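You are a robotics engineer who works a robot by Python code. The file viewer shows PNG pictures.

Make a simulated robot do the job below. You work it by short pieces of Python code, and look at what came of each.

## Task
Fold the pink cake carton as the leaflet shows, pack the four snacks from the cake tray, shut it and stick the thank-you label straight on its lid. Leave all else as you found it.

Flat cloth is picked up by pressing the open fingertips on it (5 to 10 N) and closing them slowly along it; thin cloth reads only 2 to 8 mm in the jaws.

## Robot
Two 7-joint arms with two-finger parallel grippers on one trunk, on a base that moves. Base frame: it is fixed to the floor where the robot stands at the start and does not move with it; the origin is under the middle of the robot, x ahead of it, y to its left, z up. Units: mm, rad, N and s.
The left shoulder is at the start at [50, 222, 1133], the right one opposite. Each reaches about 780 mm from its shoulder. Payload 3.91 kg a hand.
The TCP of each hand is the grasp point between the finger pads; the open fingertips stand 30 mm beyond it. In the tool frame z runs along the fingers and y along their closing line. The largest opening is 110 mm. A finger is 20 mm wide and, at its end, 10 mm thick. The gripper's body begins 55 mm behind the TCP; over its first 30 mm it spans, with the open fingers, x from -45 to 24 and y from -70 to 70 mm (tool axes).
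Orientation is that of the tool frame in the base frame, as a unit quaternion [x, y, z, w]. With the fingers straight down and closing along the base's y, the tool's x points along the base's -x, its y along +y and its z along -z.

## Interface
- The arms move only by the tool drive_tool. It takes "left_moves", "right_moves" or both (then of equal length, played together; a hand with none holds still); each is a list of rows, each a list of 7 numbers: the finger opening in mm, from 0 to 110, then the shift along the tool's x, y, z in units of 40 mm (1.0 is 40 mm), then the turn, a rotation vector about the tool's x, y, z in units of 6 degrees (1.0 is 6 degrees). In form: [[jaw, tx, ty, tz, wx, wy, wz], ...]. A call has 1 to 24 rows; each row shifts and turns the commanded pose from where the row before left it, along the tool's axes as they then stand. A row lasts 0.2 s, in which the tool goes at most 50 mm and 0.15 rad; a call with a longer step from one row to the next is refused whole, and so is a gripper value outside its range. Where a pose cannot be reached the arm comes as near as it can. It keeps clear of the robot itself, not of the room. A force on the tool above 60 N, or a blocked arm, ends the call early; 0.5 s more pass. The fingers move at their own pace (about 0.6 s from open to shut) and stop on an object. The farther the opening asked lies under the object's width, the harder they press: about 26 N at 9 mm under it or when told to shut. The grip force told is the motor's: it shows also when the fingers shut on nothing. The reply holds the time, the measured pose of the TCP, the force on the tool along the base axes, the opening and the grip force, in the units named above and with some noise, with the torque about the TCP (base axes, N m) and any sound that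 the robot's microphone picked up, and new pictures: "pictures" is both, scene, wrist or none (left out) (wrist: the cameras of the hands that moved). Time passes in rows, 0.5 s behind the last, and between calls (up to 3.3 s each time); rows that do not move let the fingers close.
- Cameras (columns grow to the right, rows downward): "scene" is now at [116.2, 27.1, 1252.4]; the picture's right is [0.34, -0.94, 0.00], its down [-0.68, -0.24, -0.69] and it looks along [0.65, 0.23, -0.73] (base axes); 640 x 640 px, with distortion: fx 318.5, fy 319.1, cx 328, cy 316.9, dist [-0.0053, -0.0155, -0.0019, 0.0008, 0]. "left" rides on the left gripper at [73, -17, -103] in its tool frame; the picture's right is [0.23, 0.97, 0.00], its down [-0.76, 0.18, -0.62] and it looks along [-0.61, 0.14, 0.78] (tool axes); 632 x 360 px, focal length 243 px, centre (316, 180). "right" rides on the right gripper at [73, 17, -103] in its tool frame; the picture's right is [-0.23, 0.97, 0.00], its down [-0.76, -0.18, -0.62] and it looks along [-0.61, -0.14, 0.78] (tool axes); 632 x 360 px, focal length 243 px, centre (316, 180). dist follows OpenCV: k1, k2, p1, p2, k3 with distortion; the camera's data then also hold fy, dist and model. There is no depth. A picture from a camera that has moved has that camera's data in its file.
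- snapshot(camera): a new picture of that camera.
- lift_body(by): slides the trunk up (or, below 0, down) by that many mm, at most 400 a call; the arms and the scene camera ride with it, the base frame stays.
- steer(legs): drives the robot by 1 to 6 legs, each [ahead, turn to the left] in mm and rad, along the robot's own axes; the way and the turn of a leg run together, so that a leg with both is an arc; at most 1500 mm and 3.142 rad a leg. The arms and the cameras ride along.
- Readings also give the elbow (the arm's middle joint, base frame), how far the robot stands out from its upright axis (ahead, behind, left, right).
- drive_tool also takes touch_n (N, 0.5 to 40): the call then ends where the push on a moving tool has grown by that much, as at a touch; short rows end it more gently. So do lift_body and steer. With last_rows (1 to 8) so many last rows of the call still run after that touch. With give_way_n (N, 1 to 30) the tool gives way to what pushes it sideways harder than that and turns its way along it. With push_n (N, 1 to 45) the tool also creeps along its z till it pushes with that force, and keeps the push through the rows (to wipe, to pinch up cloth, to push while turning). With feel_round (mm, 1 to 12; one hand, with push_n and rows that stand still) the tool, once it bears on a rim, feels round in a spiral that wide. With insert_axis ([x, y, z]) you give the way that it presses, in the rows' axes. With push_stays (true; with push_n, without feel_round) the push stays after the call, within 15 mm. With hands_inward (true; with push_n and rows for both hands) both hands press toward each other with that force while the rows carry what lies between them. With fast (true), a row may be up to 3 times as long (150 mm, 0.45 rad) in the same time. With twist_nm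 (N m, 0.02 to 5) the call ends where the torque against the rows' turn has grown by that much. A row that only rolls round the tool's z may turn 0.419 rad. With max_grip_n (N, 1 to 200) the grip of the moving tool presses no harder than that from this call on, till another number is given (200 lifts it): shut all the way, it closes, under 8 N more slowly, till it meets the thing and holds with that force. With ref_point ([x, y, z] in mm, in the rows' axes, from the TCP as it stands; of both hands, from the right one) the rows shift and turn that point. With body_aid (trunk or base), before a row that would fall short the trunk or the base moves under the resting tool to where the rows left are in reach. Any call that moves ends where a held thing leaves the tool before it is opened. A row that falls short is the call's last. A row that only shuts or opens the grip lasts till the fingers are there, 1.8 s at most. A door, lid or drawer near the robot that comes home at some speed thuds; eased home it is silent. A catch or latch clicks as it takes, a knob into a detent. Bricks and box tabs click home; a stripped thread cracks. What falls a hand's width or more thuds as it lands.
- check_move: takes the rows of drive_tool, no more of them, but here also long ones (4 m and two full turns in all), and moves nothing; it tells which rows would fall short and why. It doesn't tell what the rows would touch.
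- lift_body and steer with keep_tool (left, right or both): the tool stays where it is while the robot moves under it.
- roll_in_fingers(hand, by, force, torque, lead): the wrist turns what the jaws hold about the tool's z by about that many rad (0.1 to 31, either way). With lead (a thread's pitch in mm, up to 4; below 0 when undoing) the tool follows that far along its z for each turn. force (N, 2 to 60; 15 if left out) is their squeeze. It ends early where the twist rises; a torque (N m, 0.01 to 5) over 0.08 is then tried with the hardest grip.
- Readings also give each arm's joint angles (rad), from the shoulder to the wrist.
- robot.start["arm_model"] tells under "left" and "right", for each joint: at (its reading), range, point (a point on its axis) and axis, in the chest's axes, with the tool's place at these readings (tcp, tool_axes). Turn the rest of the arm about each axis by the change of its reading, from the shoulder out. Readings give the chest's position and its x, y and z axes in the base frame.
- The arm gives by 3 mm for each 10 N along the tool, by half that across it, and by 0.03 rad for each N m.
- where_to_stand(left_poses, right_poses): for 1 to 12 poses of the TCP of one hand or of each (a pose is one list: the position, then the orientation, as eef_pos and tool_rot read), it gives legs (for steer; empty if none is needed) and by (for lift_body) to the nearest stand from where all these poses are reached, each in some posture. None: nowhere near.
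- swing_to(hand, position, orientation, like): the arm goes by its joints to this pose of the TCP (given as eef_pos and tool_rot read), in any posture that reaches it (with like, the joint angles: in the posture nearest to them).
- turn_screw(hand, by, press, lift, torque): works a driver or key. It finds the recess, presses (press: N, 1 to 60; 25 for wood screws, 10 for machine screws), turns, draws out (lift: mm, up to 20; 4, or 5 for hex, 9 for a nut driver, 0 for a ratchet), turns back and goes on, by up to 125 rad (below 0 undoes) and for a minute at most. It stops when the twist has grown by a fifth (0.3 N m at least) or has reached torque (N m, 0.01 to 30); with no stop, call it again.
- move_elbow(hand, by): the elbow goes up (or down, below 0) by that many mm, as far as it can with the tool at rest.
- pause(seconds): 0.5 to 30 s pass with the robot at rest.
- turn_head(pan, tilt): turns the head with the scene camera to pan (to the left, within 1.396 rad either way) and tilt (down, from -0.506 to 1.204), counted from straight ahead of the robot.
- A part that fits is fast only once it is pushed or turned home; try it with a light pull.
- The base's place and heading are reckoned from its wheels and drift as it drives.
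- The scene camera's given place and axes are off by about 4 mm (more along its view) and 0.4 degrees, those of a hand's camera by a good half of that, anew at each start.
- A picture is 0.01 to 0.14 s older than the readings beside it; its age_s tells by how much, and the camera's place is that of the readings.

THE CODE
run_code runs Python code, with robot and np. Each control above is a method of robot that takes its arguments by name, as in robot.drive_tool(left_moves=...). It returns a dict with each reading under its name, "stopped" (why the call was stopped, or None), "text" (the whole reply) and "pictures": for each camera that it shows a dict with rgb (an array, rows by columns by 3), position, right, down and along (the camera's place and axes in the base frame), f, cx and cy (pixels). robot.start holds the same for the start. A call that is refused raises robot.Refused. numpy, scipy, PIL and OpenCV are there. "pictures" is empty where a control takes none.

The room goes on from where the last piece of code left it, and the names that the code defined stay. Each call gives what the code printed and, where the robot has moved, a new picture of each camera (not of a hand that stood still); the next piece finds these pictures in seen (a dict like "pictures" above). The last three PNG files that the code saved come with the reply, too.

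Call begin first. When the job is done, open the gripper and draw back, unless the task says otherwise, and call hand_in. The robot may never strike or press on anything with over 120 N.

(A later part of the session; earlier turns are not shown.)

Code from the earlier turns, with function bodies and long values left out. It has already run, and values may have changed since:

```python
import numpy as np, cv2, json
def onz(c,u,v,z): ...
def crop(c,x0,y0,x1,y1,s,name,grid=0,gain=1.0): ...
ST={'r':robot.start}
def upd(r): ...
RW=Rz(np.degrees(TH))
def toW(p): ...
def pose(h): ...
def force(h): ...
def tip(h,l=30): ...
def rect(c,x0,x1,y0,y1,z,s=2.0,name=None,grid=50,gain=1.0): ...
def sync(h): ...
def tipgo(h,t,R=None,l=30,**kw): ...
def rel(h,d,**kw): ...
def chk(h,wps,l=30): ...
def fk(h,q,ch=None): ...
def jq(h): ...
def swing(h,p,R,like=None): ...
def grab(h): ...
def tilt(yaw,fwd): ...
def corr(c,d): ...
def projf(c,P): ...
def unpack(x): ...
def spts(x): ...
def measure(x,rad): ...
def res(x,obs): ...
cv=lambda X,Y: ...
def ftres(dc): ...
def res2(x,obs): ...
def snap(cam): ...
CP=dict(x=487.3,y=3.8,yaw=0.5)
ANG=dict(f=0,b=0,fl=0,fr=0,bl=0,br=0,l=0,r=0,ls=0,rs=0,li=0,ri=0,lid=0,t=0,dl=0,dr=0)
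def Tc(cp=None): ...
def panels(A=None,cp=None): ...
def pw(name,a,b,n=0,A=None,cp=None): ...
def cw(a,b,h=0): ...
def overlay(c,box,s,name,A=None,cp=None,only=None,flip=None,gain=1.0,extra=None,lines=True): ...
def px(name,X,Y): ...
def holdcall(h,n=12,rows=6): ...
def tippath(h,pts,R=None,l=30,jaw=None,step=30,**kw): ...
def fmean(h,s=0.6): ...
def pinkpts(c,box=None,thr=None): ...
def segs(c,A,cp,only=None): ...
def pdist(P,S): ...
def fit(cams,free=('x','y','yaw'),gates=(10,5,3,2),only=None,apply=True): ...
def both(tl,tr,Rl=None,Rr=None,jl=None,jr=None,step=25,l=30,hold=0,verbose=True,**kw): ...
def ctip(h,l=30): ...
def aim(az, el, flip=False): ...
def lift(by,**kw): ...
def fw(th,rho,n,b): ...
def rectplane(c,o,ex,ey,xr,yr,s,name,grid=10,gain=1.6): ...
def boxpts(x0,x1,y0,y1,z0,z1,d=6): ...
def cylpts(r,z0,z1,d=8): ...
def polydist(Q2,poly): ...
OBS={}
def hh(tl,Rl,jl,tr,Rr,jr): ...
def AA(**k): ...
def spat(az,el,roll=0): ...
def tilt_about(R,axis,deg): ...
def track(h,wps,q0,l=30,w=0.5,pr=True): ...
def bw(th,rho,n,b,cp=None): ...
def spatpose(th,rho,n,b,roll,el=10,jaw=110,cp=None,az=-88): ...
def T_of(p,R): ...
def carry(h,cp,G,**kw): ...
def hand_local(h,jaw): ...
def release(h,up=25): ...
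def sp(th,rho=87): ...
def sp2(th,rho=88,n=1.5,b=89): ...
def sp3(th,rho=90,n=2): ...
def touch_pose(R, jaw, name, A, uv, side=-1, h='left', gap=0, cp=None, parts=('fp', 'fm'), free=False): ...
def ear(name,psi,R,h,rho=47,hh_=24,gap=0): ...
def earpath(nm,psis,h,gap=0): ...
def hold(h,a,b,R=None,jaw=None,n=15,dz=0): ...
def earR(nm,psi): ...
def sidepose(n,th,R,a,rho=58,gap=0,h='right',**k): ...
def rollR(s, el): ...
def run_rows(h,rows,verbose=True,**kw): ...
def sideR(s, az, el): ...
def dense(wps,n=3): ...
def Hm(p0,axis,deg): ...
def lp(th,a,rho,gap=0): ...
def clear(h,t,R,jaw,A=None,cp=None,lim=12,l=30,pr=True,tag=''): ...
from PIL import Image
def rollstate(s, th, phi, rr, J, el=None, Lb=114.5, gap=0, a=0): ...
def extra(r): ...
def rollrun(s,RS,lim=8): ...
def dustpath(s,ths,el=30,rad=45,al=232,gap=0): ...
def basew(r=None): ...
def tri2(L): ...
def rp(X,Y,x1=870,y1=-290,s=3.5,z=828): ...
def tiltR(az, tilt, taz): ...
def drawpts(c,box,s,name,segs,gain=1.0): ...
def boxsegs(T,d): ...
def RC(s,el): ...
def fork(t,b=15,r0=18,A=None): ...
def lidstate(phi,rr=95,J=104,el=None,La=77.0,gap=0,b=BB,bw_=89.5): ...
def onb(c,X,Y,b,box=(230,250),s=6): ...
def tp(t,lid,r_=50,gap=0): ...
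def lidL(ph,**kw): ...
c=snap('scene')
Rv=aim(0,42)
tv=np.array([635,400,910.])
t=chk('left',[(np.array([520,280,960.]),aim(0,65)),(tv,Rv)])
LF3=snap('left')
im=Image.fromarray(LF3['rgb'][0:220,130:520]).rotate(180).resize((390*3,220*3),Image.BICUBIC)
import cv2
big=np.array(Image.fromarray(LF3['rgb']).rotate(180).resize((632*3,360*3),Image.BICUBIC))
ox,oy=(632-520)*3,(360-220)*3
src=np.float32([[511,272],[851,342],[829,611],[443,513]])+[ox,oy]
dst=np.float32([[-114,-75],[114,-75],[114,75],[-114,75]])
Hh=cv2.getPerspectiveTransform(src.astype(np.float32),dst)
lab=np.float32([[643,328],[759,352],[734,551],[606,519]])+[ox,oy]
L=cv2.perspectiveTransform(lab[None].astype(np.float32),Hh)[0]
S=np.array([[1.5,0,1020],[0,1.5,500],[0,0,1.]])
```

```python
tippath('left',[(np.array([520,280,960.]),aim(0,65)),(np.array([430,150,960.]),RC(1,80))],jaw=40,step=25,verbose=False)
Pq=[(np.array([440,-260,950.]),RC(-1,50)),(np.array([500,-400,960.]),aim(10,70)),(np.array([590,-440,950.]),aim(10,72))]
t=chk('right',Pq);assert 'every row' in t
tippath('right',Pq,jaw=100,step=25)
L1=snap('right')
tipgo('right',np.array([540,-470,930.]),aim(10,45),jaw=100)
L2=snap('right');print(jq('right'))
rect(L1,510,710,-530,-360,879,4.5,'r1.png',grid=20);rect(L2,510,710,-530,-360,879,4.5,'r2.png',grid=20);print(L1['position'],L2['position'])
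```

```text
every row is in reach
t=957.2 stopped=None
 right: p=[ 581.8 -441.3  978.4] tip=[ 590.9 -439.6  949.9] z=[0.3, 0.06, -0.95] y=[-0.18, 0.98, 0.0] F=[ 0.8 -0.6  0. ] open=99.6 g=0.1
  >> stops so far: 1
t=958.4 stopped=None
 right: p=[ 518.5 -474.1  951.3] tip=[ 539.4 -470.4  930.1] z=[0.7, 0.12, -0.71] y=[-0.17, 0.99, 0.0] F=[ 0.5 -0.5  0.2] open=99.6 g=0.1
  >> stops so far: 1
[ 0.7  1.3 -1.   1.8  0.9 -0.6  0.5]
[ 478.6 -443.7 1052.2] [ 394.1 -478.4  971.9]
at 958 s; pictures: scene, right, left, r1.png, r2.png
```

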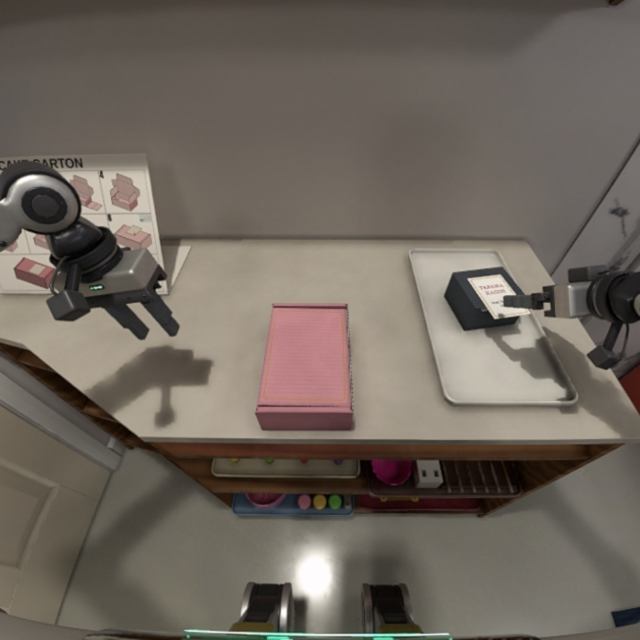

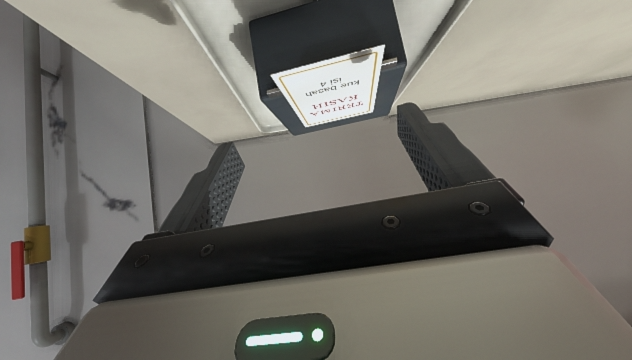

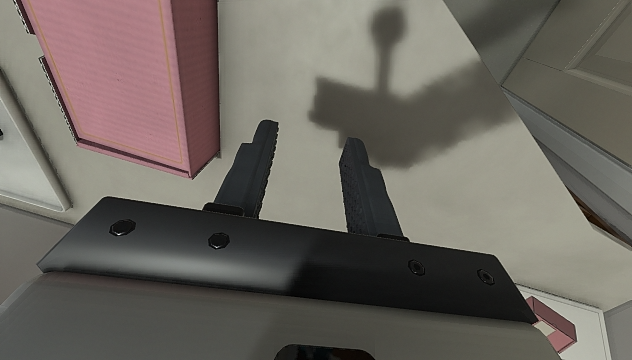

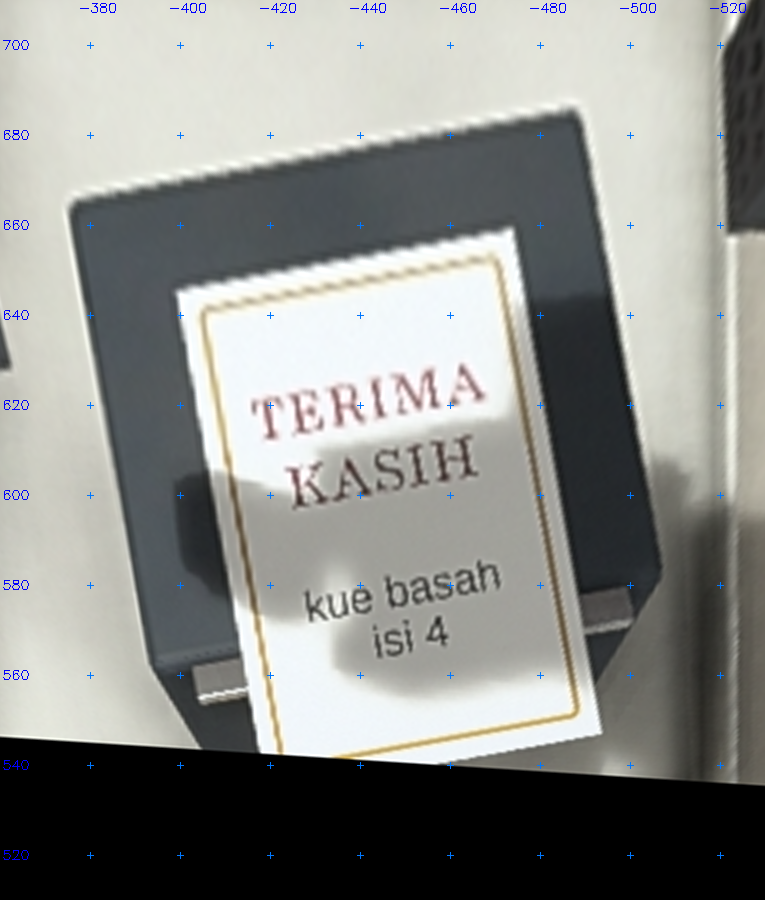

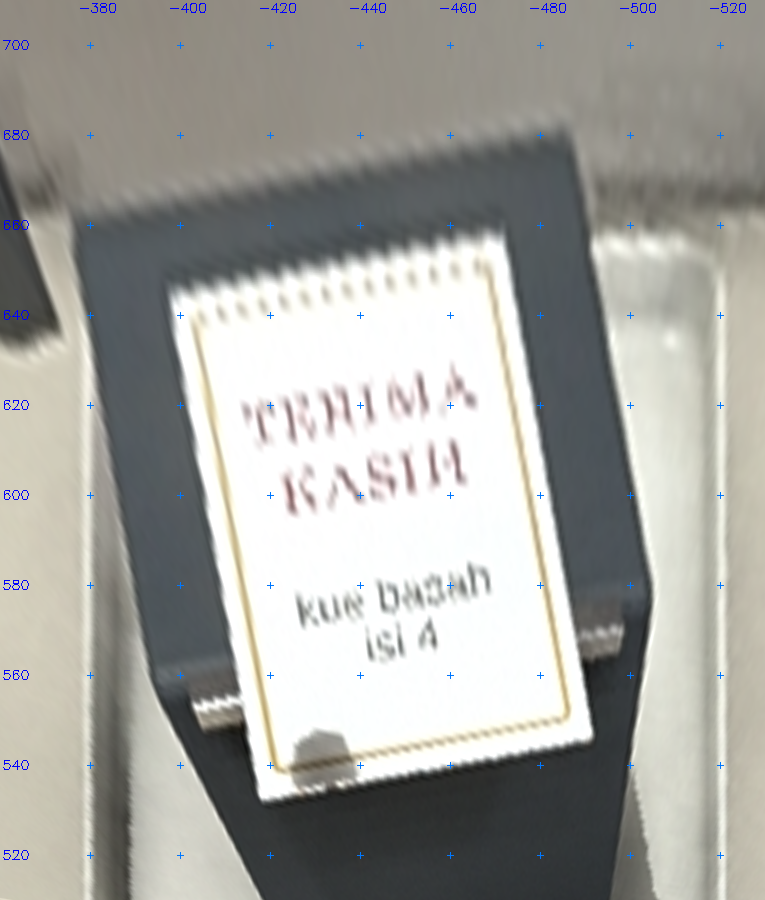

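```python
laz=9.8;lu=np.array([np.cos(np.radians(laz)),np.sin(np.radians(laz)),0]);lv=np.array([-lu[1],lu[0],0])
ln=np.array([540,-455.3,879.0])
Rl=sideR(-1,laz,3)
OBS0=dict(OBS);OBS['disp']=([563,-506,800],[688,-368,880]);OBS['tray']=([395,-560,800],[850,-305,808]);OBS['rim']=([392,-560,800],[410,-305,822]);OBS['rim2']=([392,-556,800],[850,-540,822])
clear('right',ln+15*lu,Rl,24,lim=25);clear('right',ln-20*lu,Rl,24,lim=25)
Pq=[(np.array([500,-465,960.]),sideR(-1,laz,35)),(ln-25*lu+[0,0,30],sideR(-1,laz,10)),(ln-20*lu,Rl)]
t=chk('right',Pq+[(ln+15*lu,Rl),(ln+[0,0,60],Rl)]);track('right',Pq+[(ln+15*lu,Rl)],jq('right'))
Rq2=RC(-1,10);pf=cw(-45,-20,88)
track('right',[(np.array([480,-430,940.]),sideR(-1,laz,5)),(np.array([470,-300,930.]),sideR(-1,50,8)),(pf+[0,0,30],Rq2),(pf,Rq2)],track('right',Pq,jq('right'),pr=False)[-1]);
```

```text
fp-disp:12 fm-disp:7 body-tray:21 body-rim:10
 body-tray:21 body-rim:8
every row is in reach
[ 500. -465.  960.] [-0.17, 0.8, 0.22, 2.06, 0.83, -0.93, 1.62] err 0.0 elbow [  48.  -539.6 1007.9]
[ 515. -460.  909.] [-0.3, 0.78, -0.02, 1.8, 0.77, -0.03, 1.53] err 0.0 elbow [  20.8 -531.  1003. ]
[ 520. -459.  879.] [-0.21, 0.77, -0.19, 1.6, 0.7, 0.27, 1.59] err 0.0 elbow [  37.2 -527.2  996.7]
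[ 555. -453.  879.] [-0.06, 0.75, -0.28, 1.5, 0.69, 0.25, 1.61] err 0.0 elbow [  68.8 -520.7  989.1]
[ 480. -430.  940.] [-0.45, 0.65, 0.1, 1.99, 0.65, -0.03, 1.55] err 0.0 elbow [ -20.4 -504.3  991. ]
[ 470. -300.  930.] [0.19, 1.16, -0.79, 1.81, 0.12, 0.41, 2.36] err 0.0 elbow [ 101.7 -590.7 1086.7]
[ 481. -111.  918.] [0.9, 0.64, -1.36, 1.3, -0.42, 0.87, 2.85] err 0.0 elbow [ 261.9 -484.9 1059.2]
[ 481. -111.  888.] [0.85, 0.59, -1.36, 1.2, -0.41, 0.91, 2.78] err 0.0 elbow [ 260.9 -471.6 1045.1]
at 958 s; pictures: scene
```

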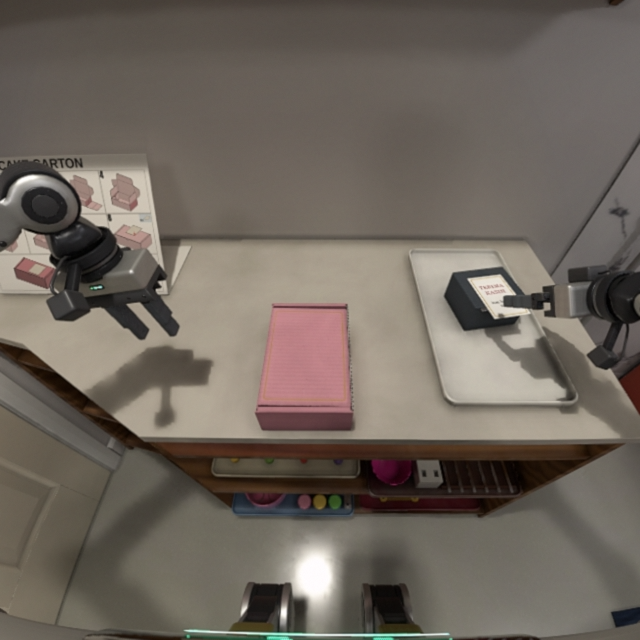

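```python
Rl=sideR(-1,laz,5)
Pq=[(np.array([500,-465,960.]),sideR(-1,laz,35)),(ln-25*lu+[0,0,30],sideR(-1,laz,12)),(ln-20*lu,Rl)]
tippath('right',Pq,jaw=24,step=20)
print(jq('right'),toW(ST['r']['right_elbow']))
Pc=[(ln+15*lu,Rl),(np.array([500,-450,935.]),Rl),(np.array([470,-300,935.]),sideR(-1,50,8)),(pf+[0,0,30],Rq2),(pf,Rq2),(pf+[0,-40,10],Rq2)]
t=chk('right',Pc)
L3=snap('right');c=snap('scene')
cs=[np.array(p,float) for p in [(645.5,-398.7,879),(659,-473.5,879),(546.7,-493,879),(533.2,-418,879)]]
drawpts(L3,(150,0,482,220),3.5,'o.png',[(cs[i],cs[(i+1)%4]) for i in range(4)])
drawpts(c,(430,240,580,360),6,'o2.png',[(cs[i],cs[(i+1)%4]) for i in range(4)])
```

```text
t=963.0 stopped=None
 right: p=[ 490.9 -464.5  881.2] tip=[ 520.4 -459.4  878.6] z=[0.98, 0.17, -0.09] y=[0.09, 0.01, 1.0] F=[0.3 0.6 0.1] open=24.1 g=0.0
  >> stops so far: 1
[-0.2  0.6  0.   1.6 -0.3  0.2  2.5] [  27.7 -491.6  969.8]
every row is in reach
at 963 s; pictures: scene, right, o.png, o2.png
```

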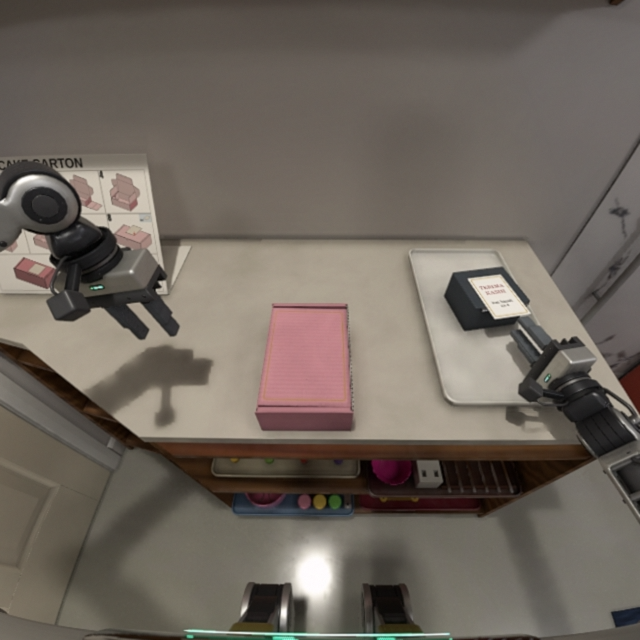

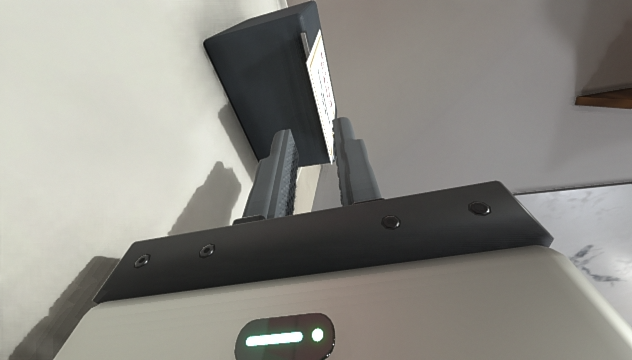

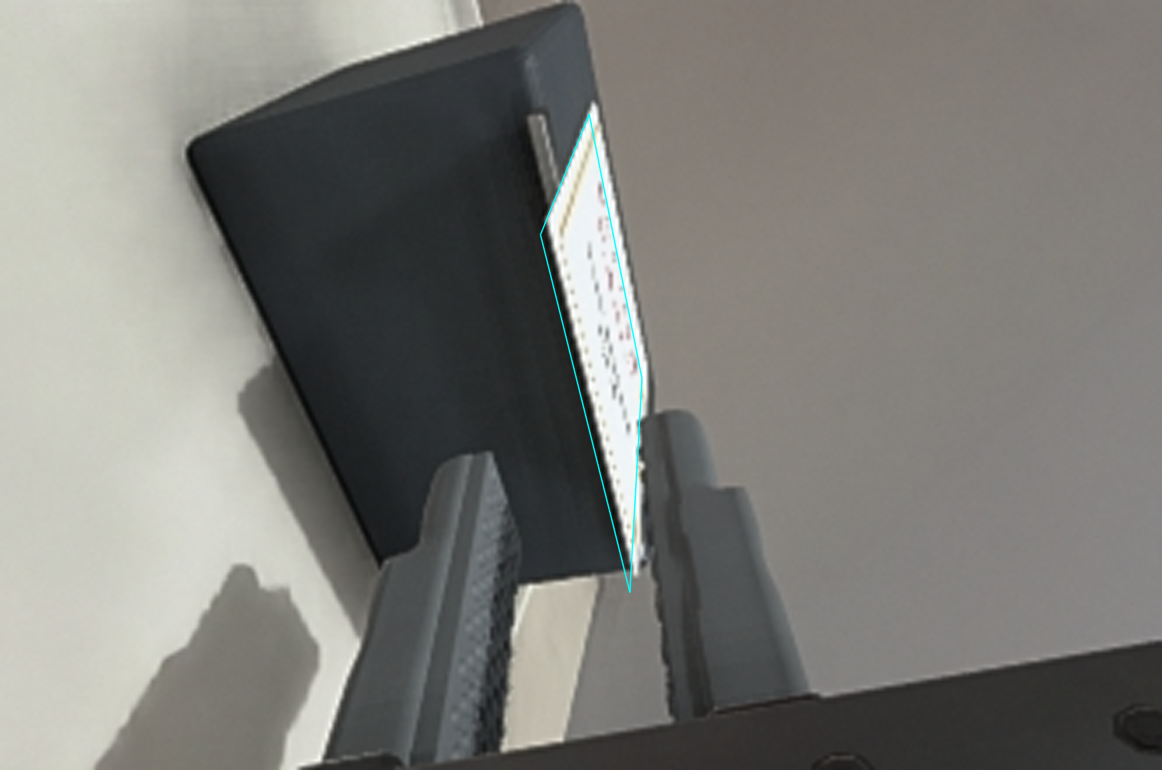

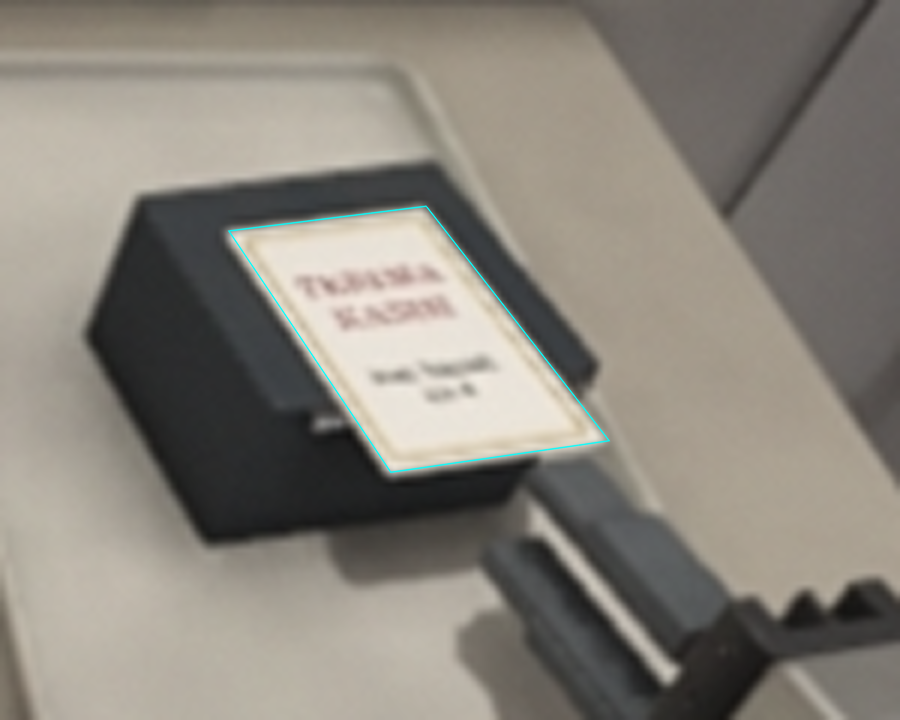

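```python
ln=np.array([540,-454.3,880.0]);Rl=sideR(-1,laz,2)
clear('right',ln+15*lu,Rl,16,lim=25)
tipgo('right',ln+15*lu,Rl,jaw=16,step=5,verbose=False)
tipgo('right',ln+15*lu,Rl,jaw=16,step=5)
L4=snap('right');crop(L4,200,0,432,200,4,'o.png')
rel('right',[0,0,0],jaw=6,hold=1,verbose=False)
r=rel('right',[0,0,0],jaw=0,hold=3)
TG=T_of(*pose('right'))
for i in range(4):
    r=rel('right',-1.0*lu+[0,0,2.5],hold=2,verbose=False);F=RW.T@np.array(r['right_mean force'])
    print(tip('right'),F.round(1),r['right_opening'],r['stopped'],extra(r)[1:])
    if np.linalg.norm(F)>7: break
L4=snap('right');crop(L4,200,0,432,200,4,'o2.png')
```

```text
fp-disp:10 fm-disp:7 body-tray:20 body-rim:9
t=965.3 stopped=None
 right: p=[ 525.5 -456.4  881.5] tip=[ 555.1 -451.3  880.6] z=[0.98, 0.17, -0.03] y=[0.03, 0.01, 1.0] F=[-0.1  0.5 -0.4] open=16.3 g=0.0
  >> stops so far: 1
t=967.7 stopped=None
 right: p=[ 523.5 -456.2  881.4] tip=[ 553.1 -451.2  880.6] z=[0.99, 0.17, -0.03] y=[0.02, 0.01, 1.0] F=[ 0.1 -0.   1.3] open=0.0 g=25.0
  >> stops so far: 1
[ 555.2 -450.9  882.2] [-0.1 -0.   0.3] 0.0 None []
[ 552.  -453.5  884.5] [-0.1 -0.7 -0. ] 0.0 None []
[ 552.7 -453.3  886.8] [ 0.6 -0.2  0.3] 0.0 None []
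[ 551.8 -452.4  889.5] [-0.2 -0.   0.2] 0.0 None []
at 971 s; pictures: scene, right, o.png, o2.png
```

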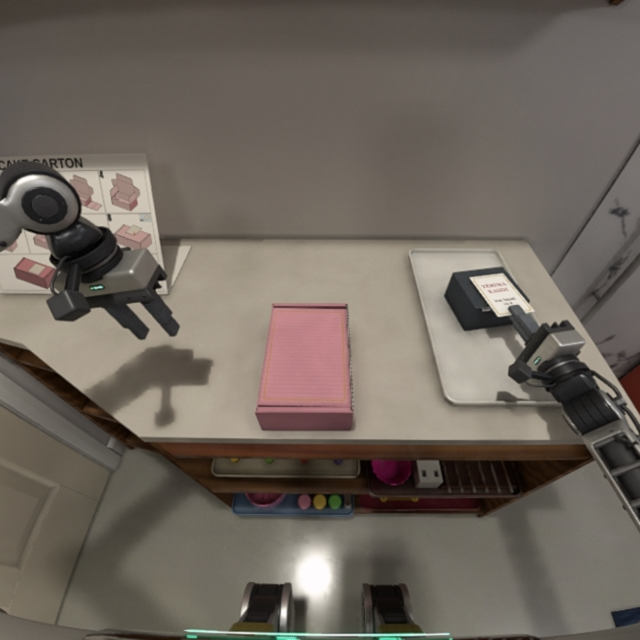

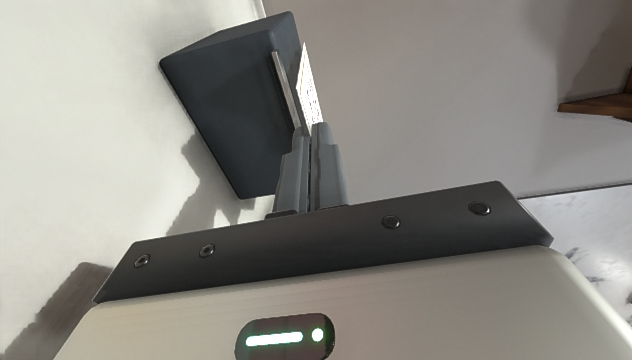

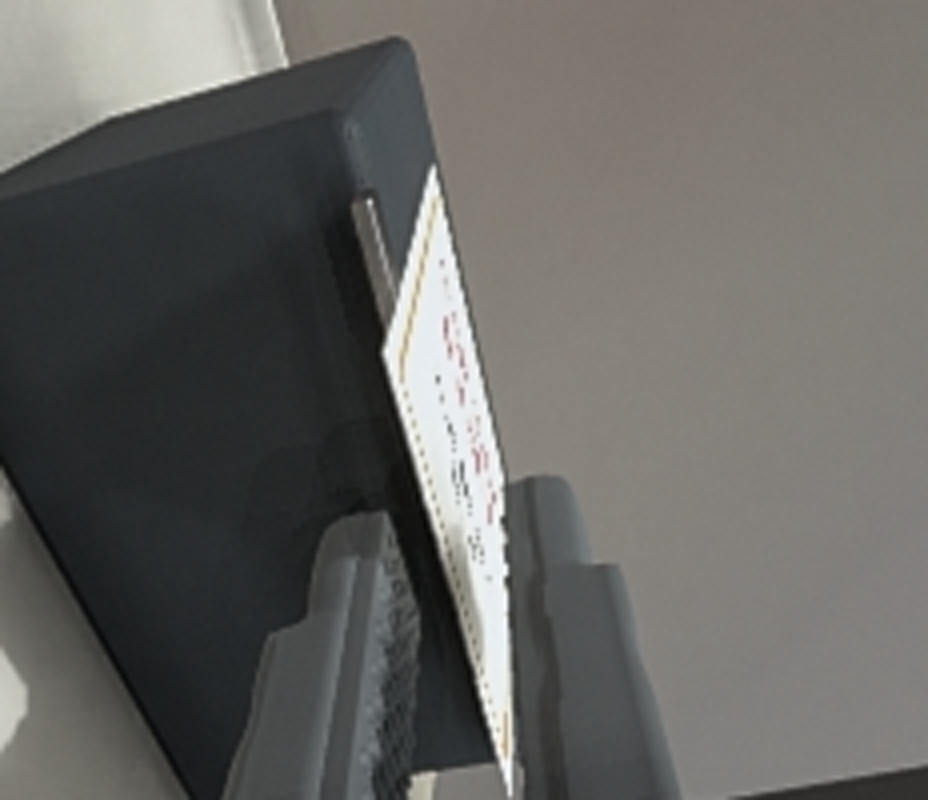

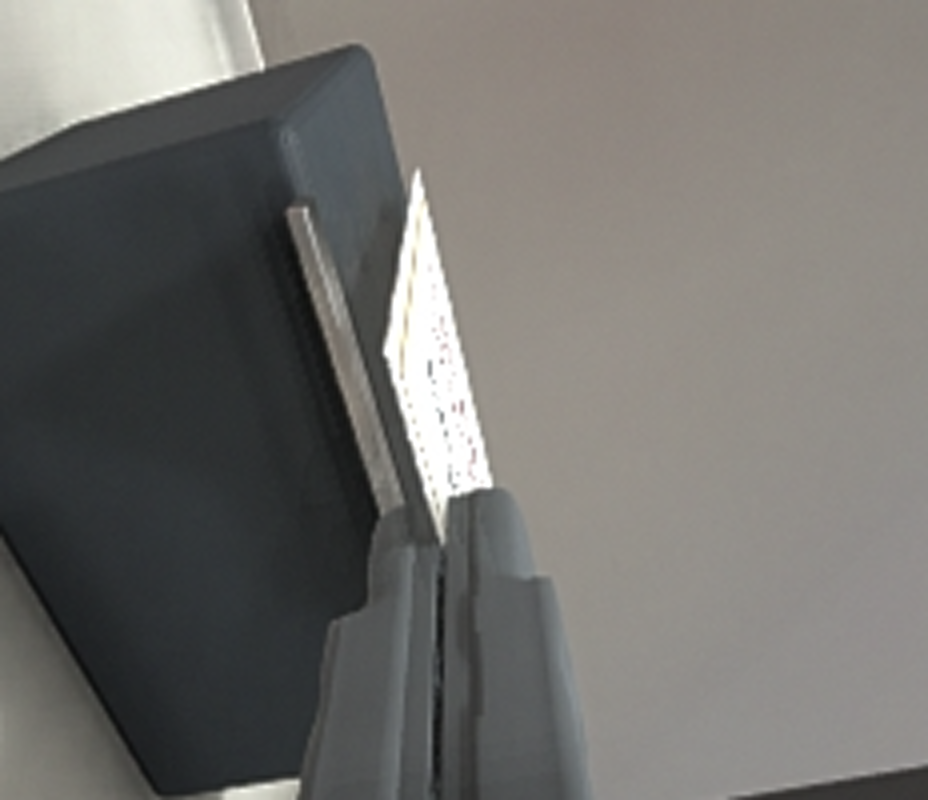

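```python
Rq2=RC(-1,8);pf=cw(-43,-20,90)
Pc=[(tip('right')+[-8,0,35],Rl),(np.array([500,-450,935.]),sideR(-1,laz,4)),(np.array([470,-310,935.]),sideR(-1,50,7)),(pf+[0,-60,35],Rq2),(pf+[0,0,25],Rq2)]
t=chk('right',Pc);assert 'every row' in t
tippath('right',Pc,step=14)
print(jq('right'))
Rv=RC(1,75);tv=cw(48,-20,150)
t=chk('left',[(tv,Rv)]);assert 'every row' in t
print(hh(tv,Rv,0,tip('right'),Rq2,0))
tipgo('left',tv+[25,0,0],Rv,jaw=100,step=20)
c=snap('scene');cl=snap('left')
crop(c,240,270,400,450,6,'o.png',gain=1.2)
```

```text
every row is in reach
t=977.6 stopped=None
 right: p=[ 480.8 -140.1  919.8] tip=[ 480.7 -110.4  915.6] z=[-0.0, 0.99, -0.14] y=[0.0, 0.14, 0.99] F=[-0.1 -0.1 -0.2] open=0.0 g=24.2
  >> stops so far: 1
[ 0.7  0.6 -1.1  1.3 -0.7  1.   3. ]
every row is in reach
85
t=980.0 stopped=None
 left: p=[505.8 -12.3 979.4] tip=[505.8 -19.9 950.4] z=[0.0, -0.25, -0.97] y=[-0.0, 0.97, -0.25] F=[ 0.1  1.1 -0.1] open=100.2 g=0.0
  >> stops so far: 1
at 980 s; pictures: scene, right, left, o.png
```

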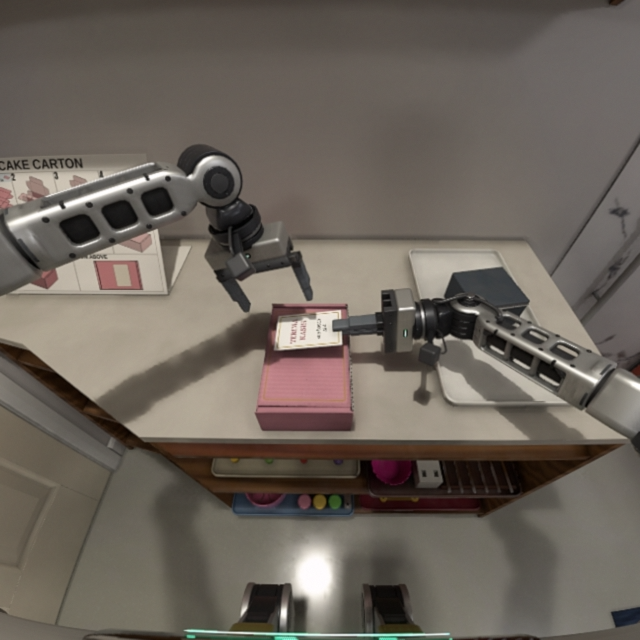

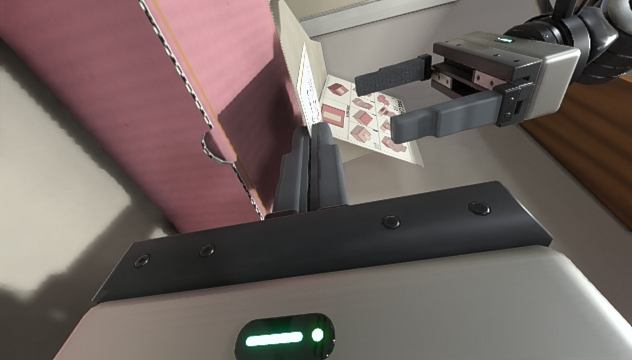

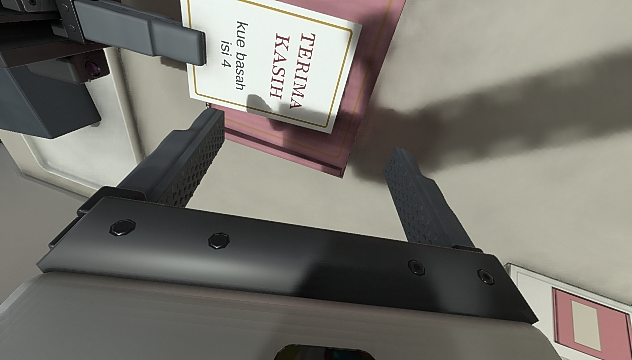

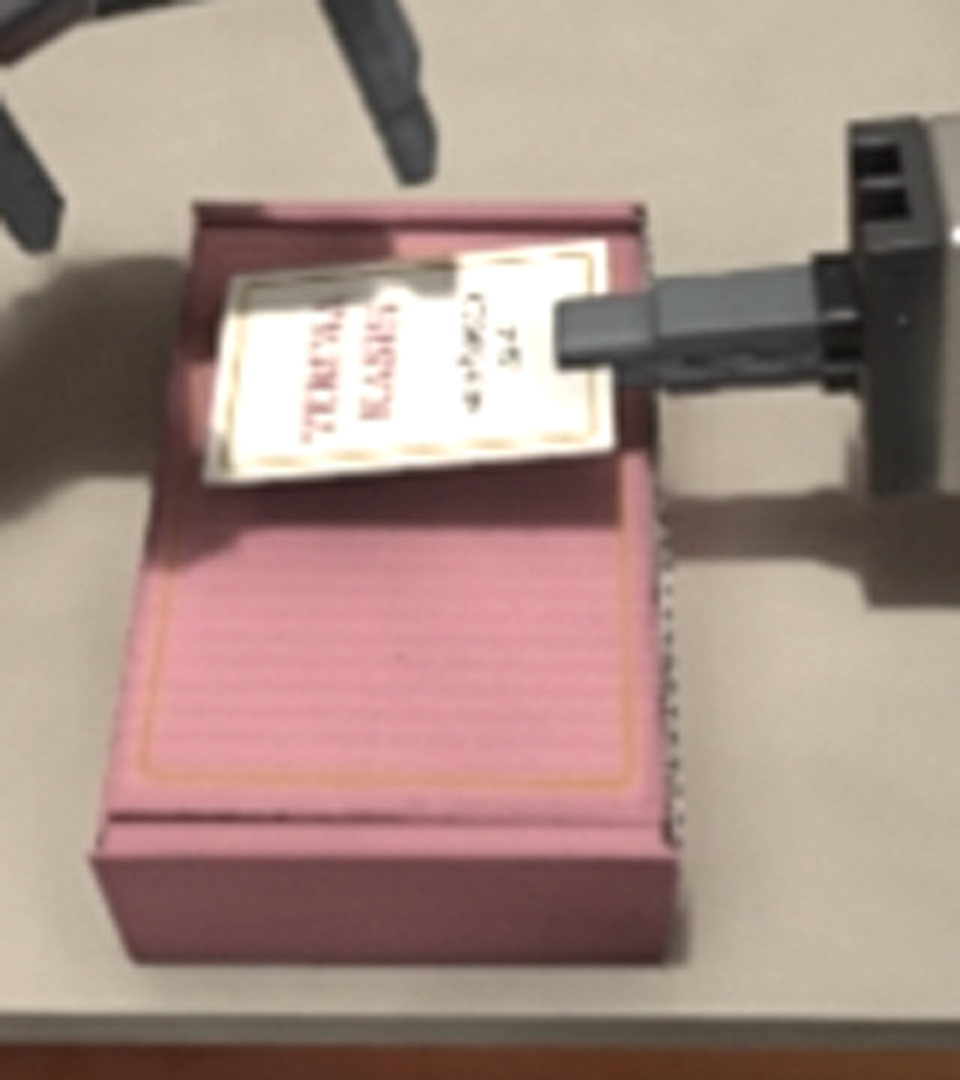

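```python
r=upd(robot.move_elbow(hand='right',by=70));sync('right');print(jq('right'),tip('right'),toW(r['right_elbow']))
tipgo('left',np.array([440,-25,1000.]),RC(1,80),jaw=108,step=20)
c=snap('scene');cl=snap('left')
p,R=pose('right');tp_=tip('right')
# label plane = tool x-z plane through the tip
rectplane(cl,tp_,R[:,2],R[:,0],(-30,120),(-55,55),7,'a.png',grid=10,gain=1.0)
rect(cl,330,600,-160,30,874.5,4,'b.png',grid=20)
crop(cl,120,0,480,220,3,'c.png')
```

```text
[ 1.1  0.6 -1.7  1.3 -0.   0.9  2.6] [ 480.8 -110.6  915.8] [ 288.1 -480.4 1093.5]
t=982.9 stopped=None
 left: p=[ 440.5  -19.6 1030.2] tip=[ 440.6  -24.7 1000.6] z=[0.0, -0.17, -0.99] y=[-0.01, 0.99, -0.17] F=[-0.9  0.2 -0.1] open=108.2 g=0.1
  >> stops so far: 1
at 983 s; pictures: scene, left, a.png, b.png, c.png
```

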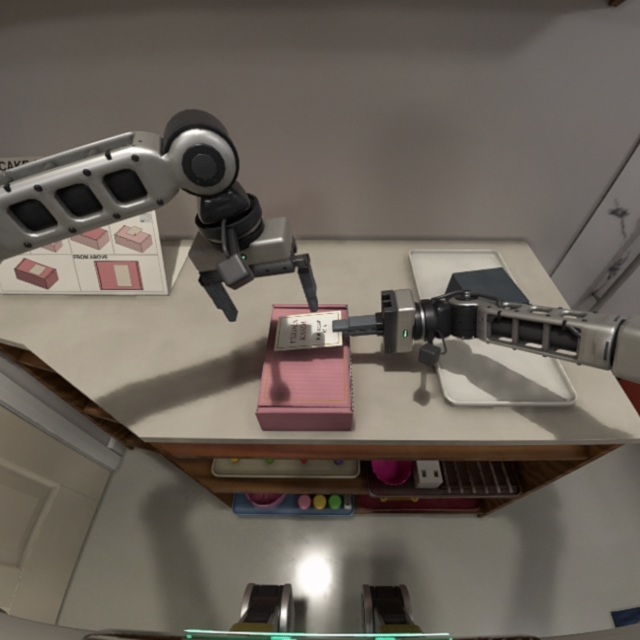

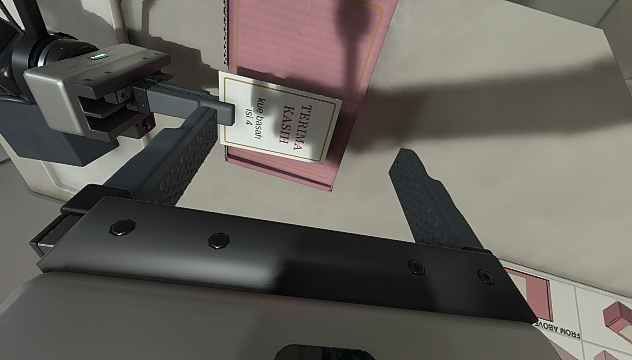

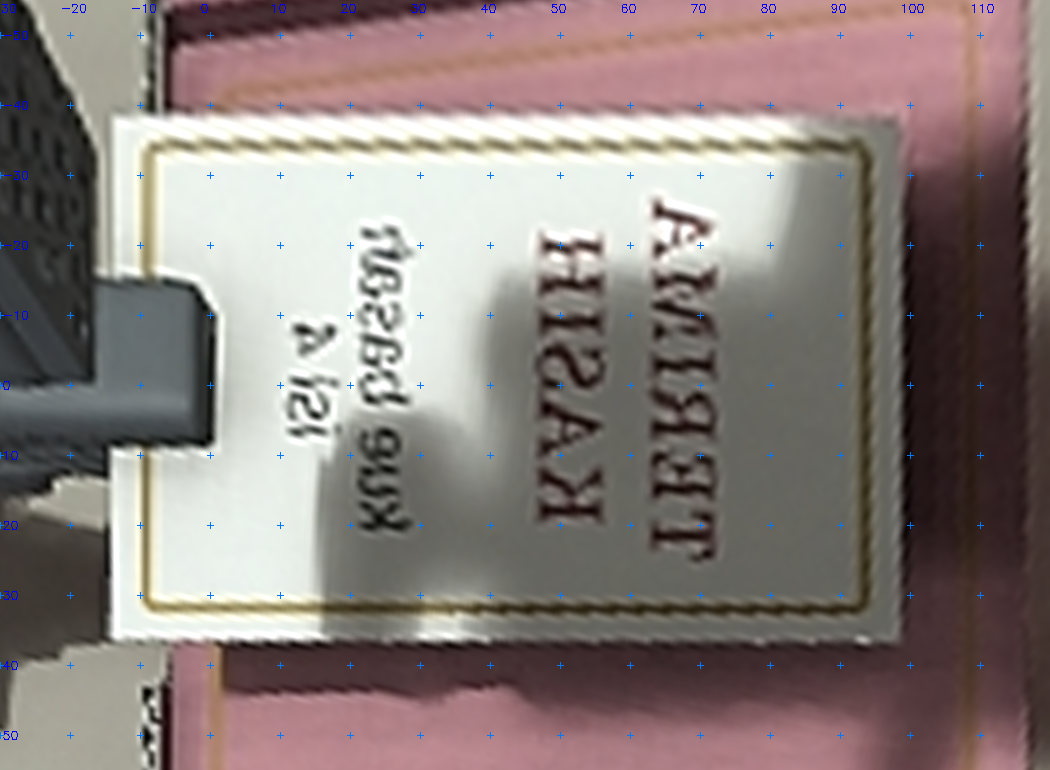

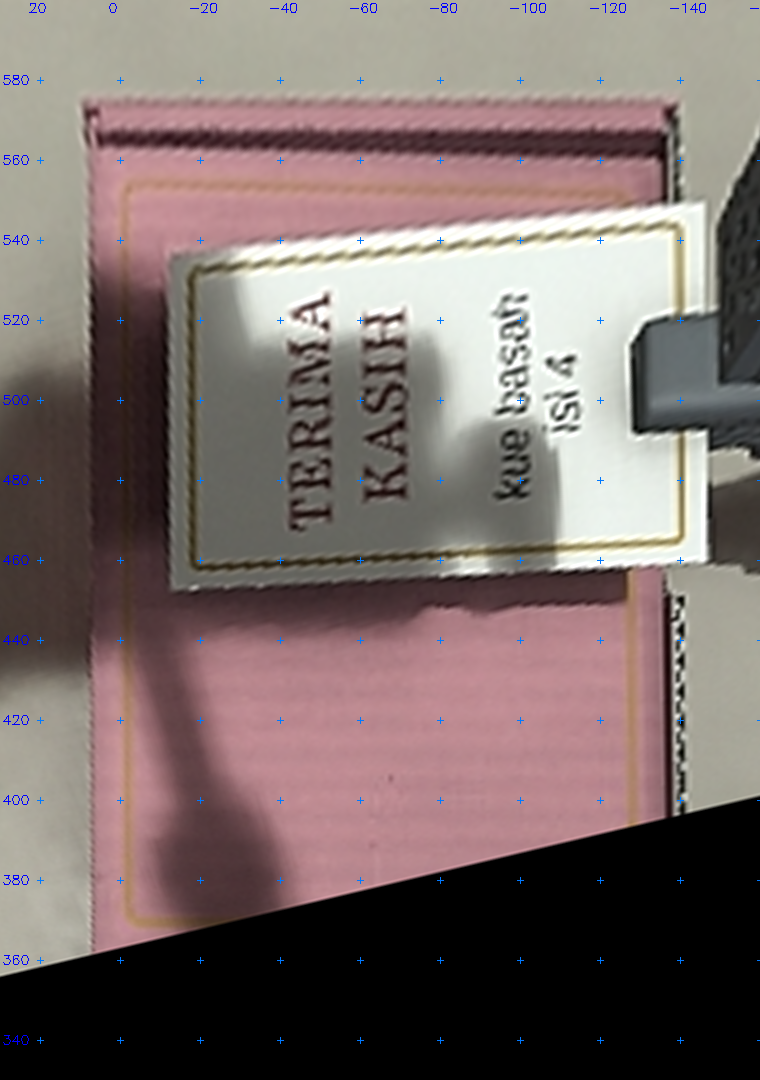

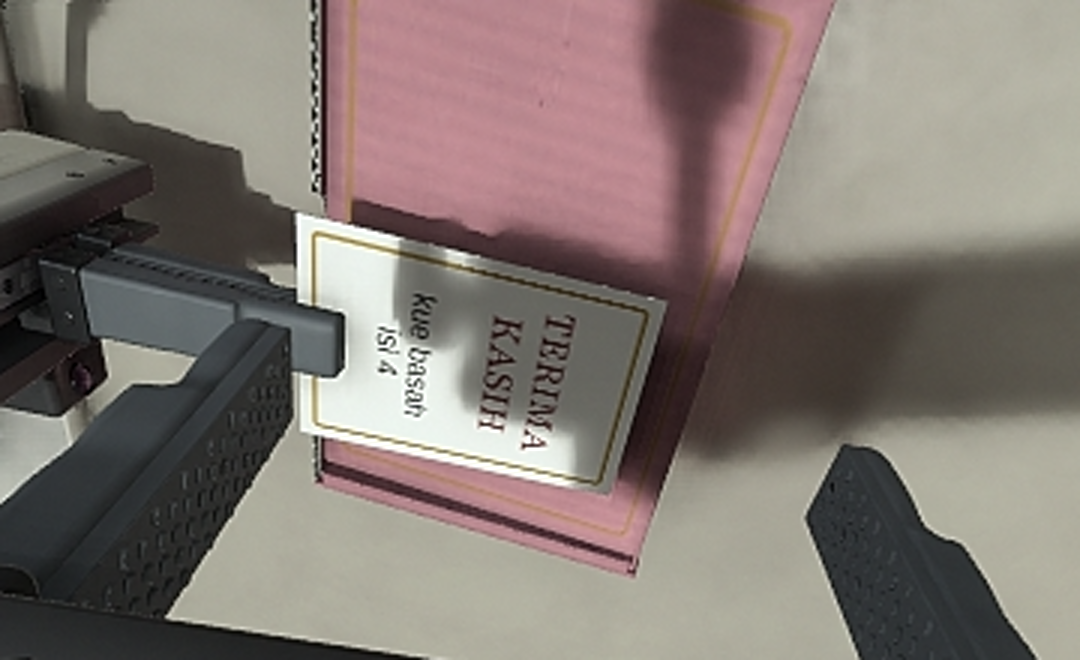

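```python
CP.update(x=460.5,y=-66.3,yaw=90.15)
Rq2=RC(-1,9)
far=cw(57.6,-20,0);far[2]=874.8
pf=far-99.3*Rq2[:,2]-0.3*Rq2[:,0];print(pf)
t=chk('right',[(pf,Rq2),(pf-30*Rq2[:,2],Rq2)]);assert 'every row' in t
tipgo('right',pf+[0,0,10],Rq2,step=4,verbose=False)
tipgo('right',pf+[0,0,3.5],Rq2,step=2,hold=1)
print(jq('right'))
c=snap('scene');cl=snap('left');cr=snap('right')
p,R=pose('right');tp_=tip('right')
def labsegs(P): return [(P[i],P[(i+1)%4]) for i in range(4)]
LP=[tp_+R[:,2]*z+R[:,0]*x for z,x in[(-14,-37.7),(99.3,-37.7),(99.3,38.3),(-14,38.3)]]
TP=[cw(a,b,872.8-800+0.035*a) for a,b in[(-56.4,-58),(57.6,-58),(57.6,18),(-56.4,18)]]
drawpts(cl,(180,0,420,210),5,'a.png',labsegs(TP))
drawpts(cr,(200,0,400,200),5,'b.png',labsegs(TP))
print([np.round(q,1) for q in LP])
```

```text
[ 480.9 -106.7  890.3]
every row is in reach
t=985.2 stopped=None
 right: p=[ 481.7 -134.8  898.1] tip=[ 481.7 -105.2  893.4] z=[-0.0, 0.99, -0.16] y=[0.0, 0.16, 0.99] F=[ 0.   0.5 -0.6] open=0.0 g=24.5
  >> stops so far: 1
[ 1.   0.6 -1.7  1.2 -0.   0.9  2.6]
[array([ 519.4, -119. ,  895.5]), array([519.3,  -7.1, 877.6]), array([443.3,  -7.1, 877.7]), array([ 443.4, -119. ,  895.6])]
at 985 s; pictures: scene, right, a.png, b.png
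```

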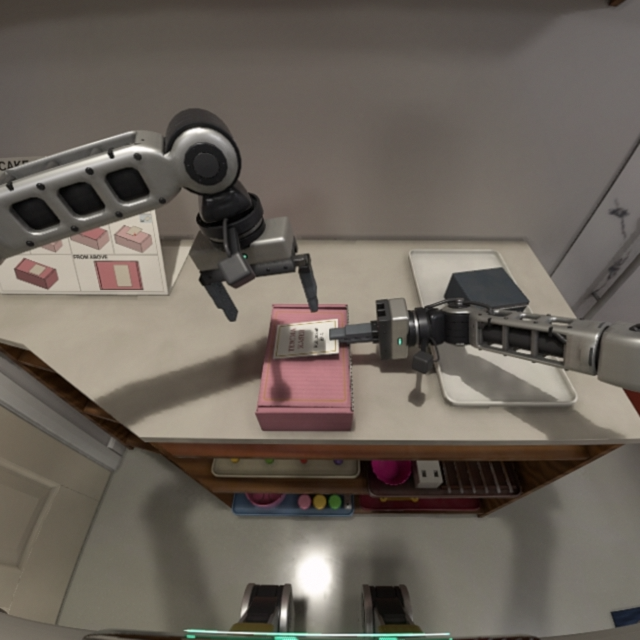

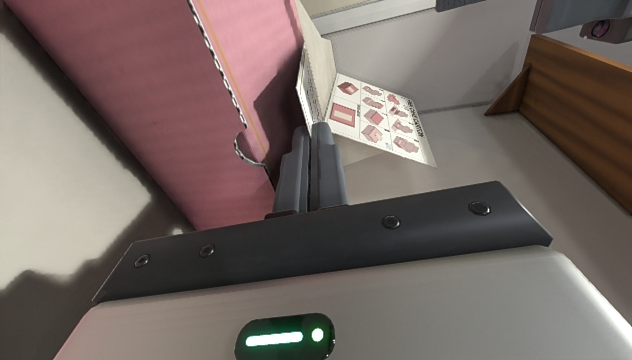

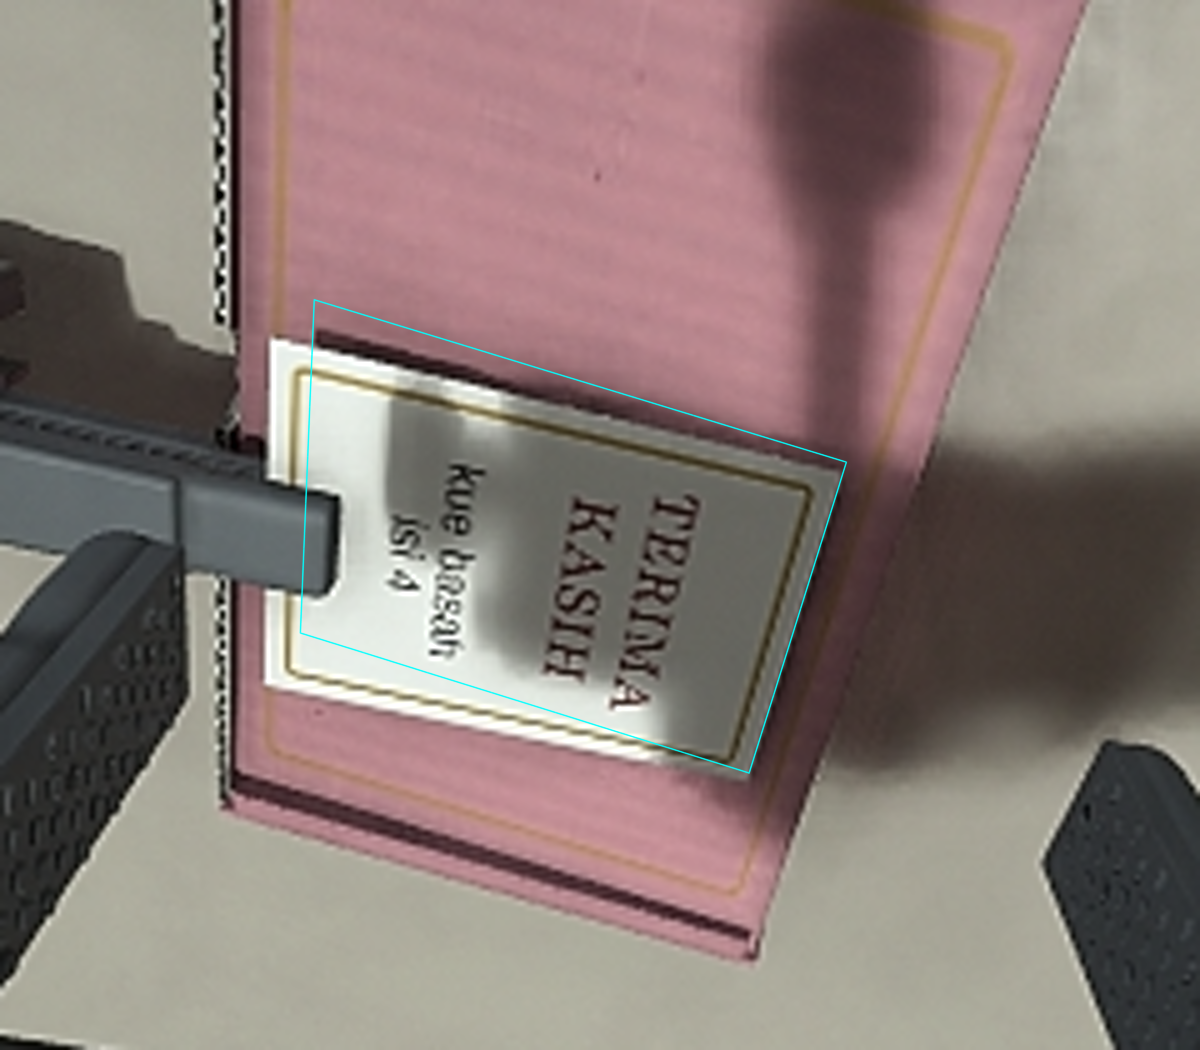

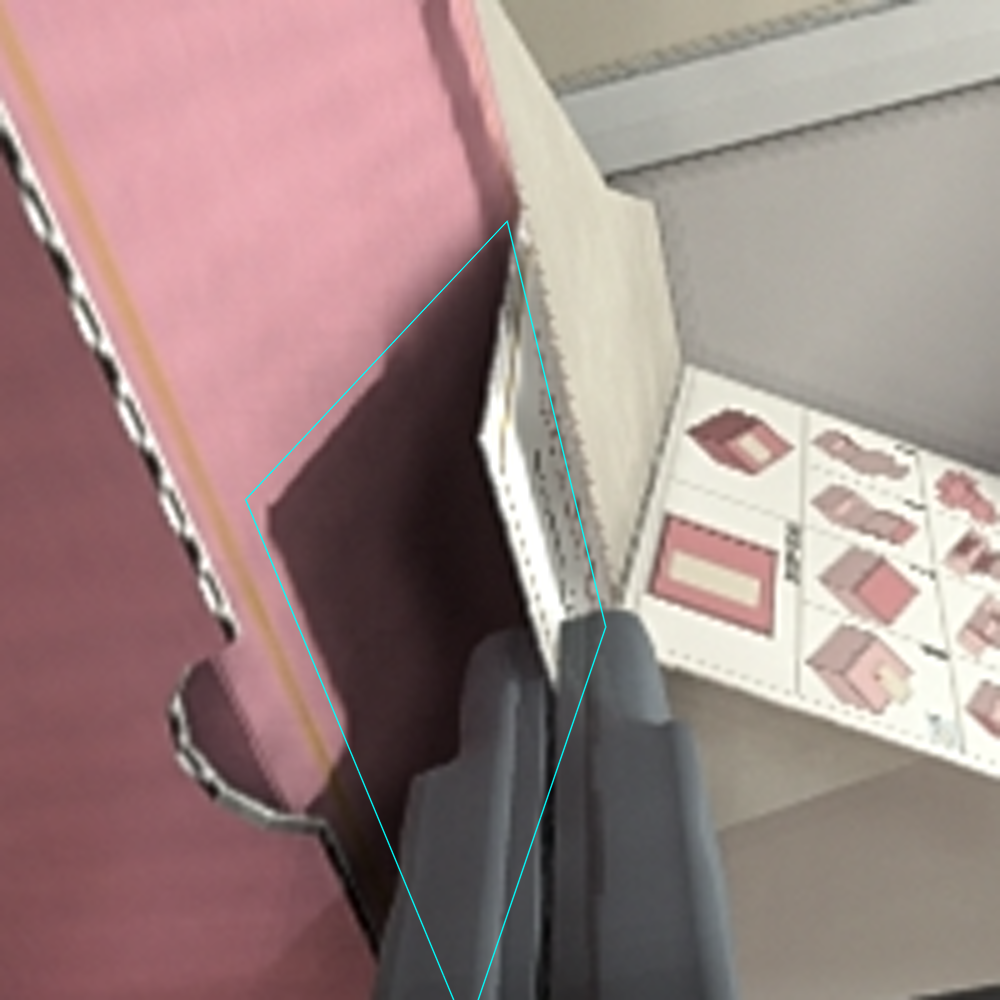

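```python
Rv=RC(1,75);pv=cw(38,-20,79)
print(hh(pv,Rv,0,pf,Rq2,6))
tippath('left',[(pv+[0,5,70],Rv,0),(pv+[0,0,14],Rv,0)],step=15,verbose=False)
d=pf-tip('right');print(d)
r=rel('right',[d[0],d[1],d[2]+0.3],step=1,hold=2);print(RW.T@np.array(r['right_mean force']))
tipgo('left',pv+[0,0,4],Rv,step=3,verbose=False)
for i in range(9):
    r=rel('left',[0,0,-1.0],hold=2,verbose=False);F=RW.T@np.array(r['left_mean force'])
    print(tip('left'),F.round(1),force('right').round(1),extra(r)[1:])
    if F[2]>2.5: break
c=snap('scene');crop(c,240,270,400,450,6,'o.png',gain=1.1)
cr=snap('right');crop(cr,200,0,400,200,5,'b.png')
```

```text
69
[-0.3 -1.5 -3.1]
t=989.3 stopped=None
 right: p=[ 479.7 -136.9  896.4] tip=[ 479.7 -107.3  891.7] z=[-0.0, 0.99, -0.16] y=[0.0, 0.16, 0.99] F=[ 0.6 -0.3 -0.3] open=0.0 g=24.6
  >> stops so far: 1
[0.1 0.2 0.8]
[481.6 -28.7 883.4] [-0.3 -0.2  0. ] [-0.4 -0.4  0. ] []
[479.2 -29.7 881.3] [-0.2 -0.4  0.7] [0.8 0.4 0.3] []
[480.  -29.8 881.2] [ 0.1  0.2 -0.5] [-0.6  0.4  0.1] []
[481.3 -30.2 880.6] [-0.3 -0.1  0.7] [-0.8  0.5  0.3] []
[481.2 -29.9 880.4] [ 0.1 -1.4  1.2] [-0.3  0.  -0.5] []
[481.2 -29.8 880.2] [-1.6 -1.9  4.1] [ 0.9  1.1 -0.5] []
at 995 s; pictures: scene, left, o.png, b.png
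```

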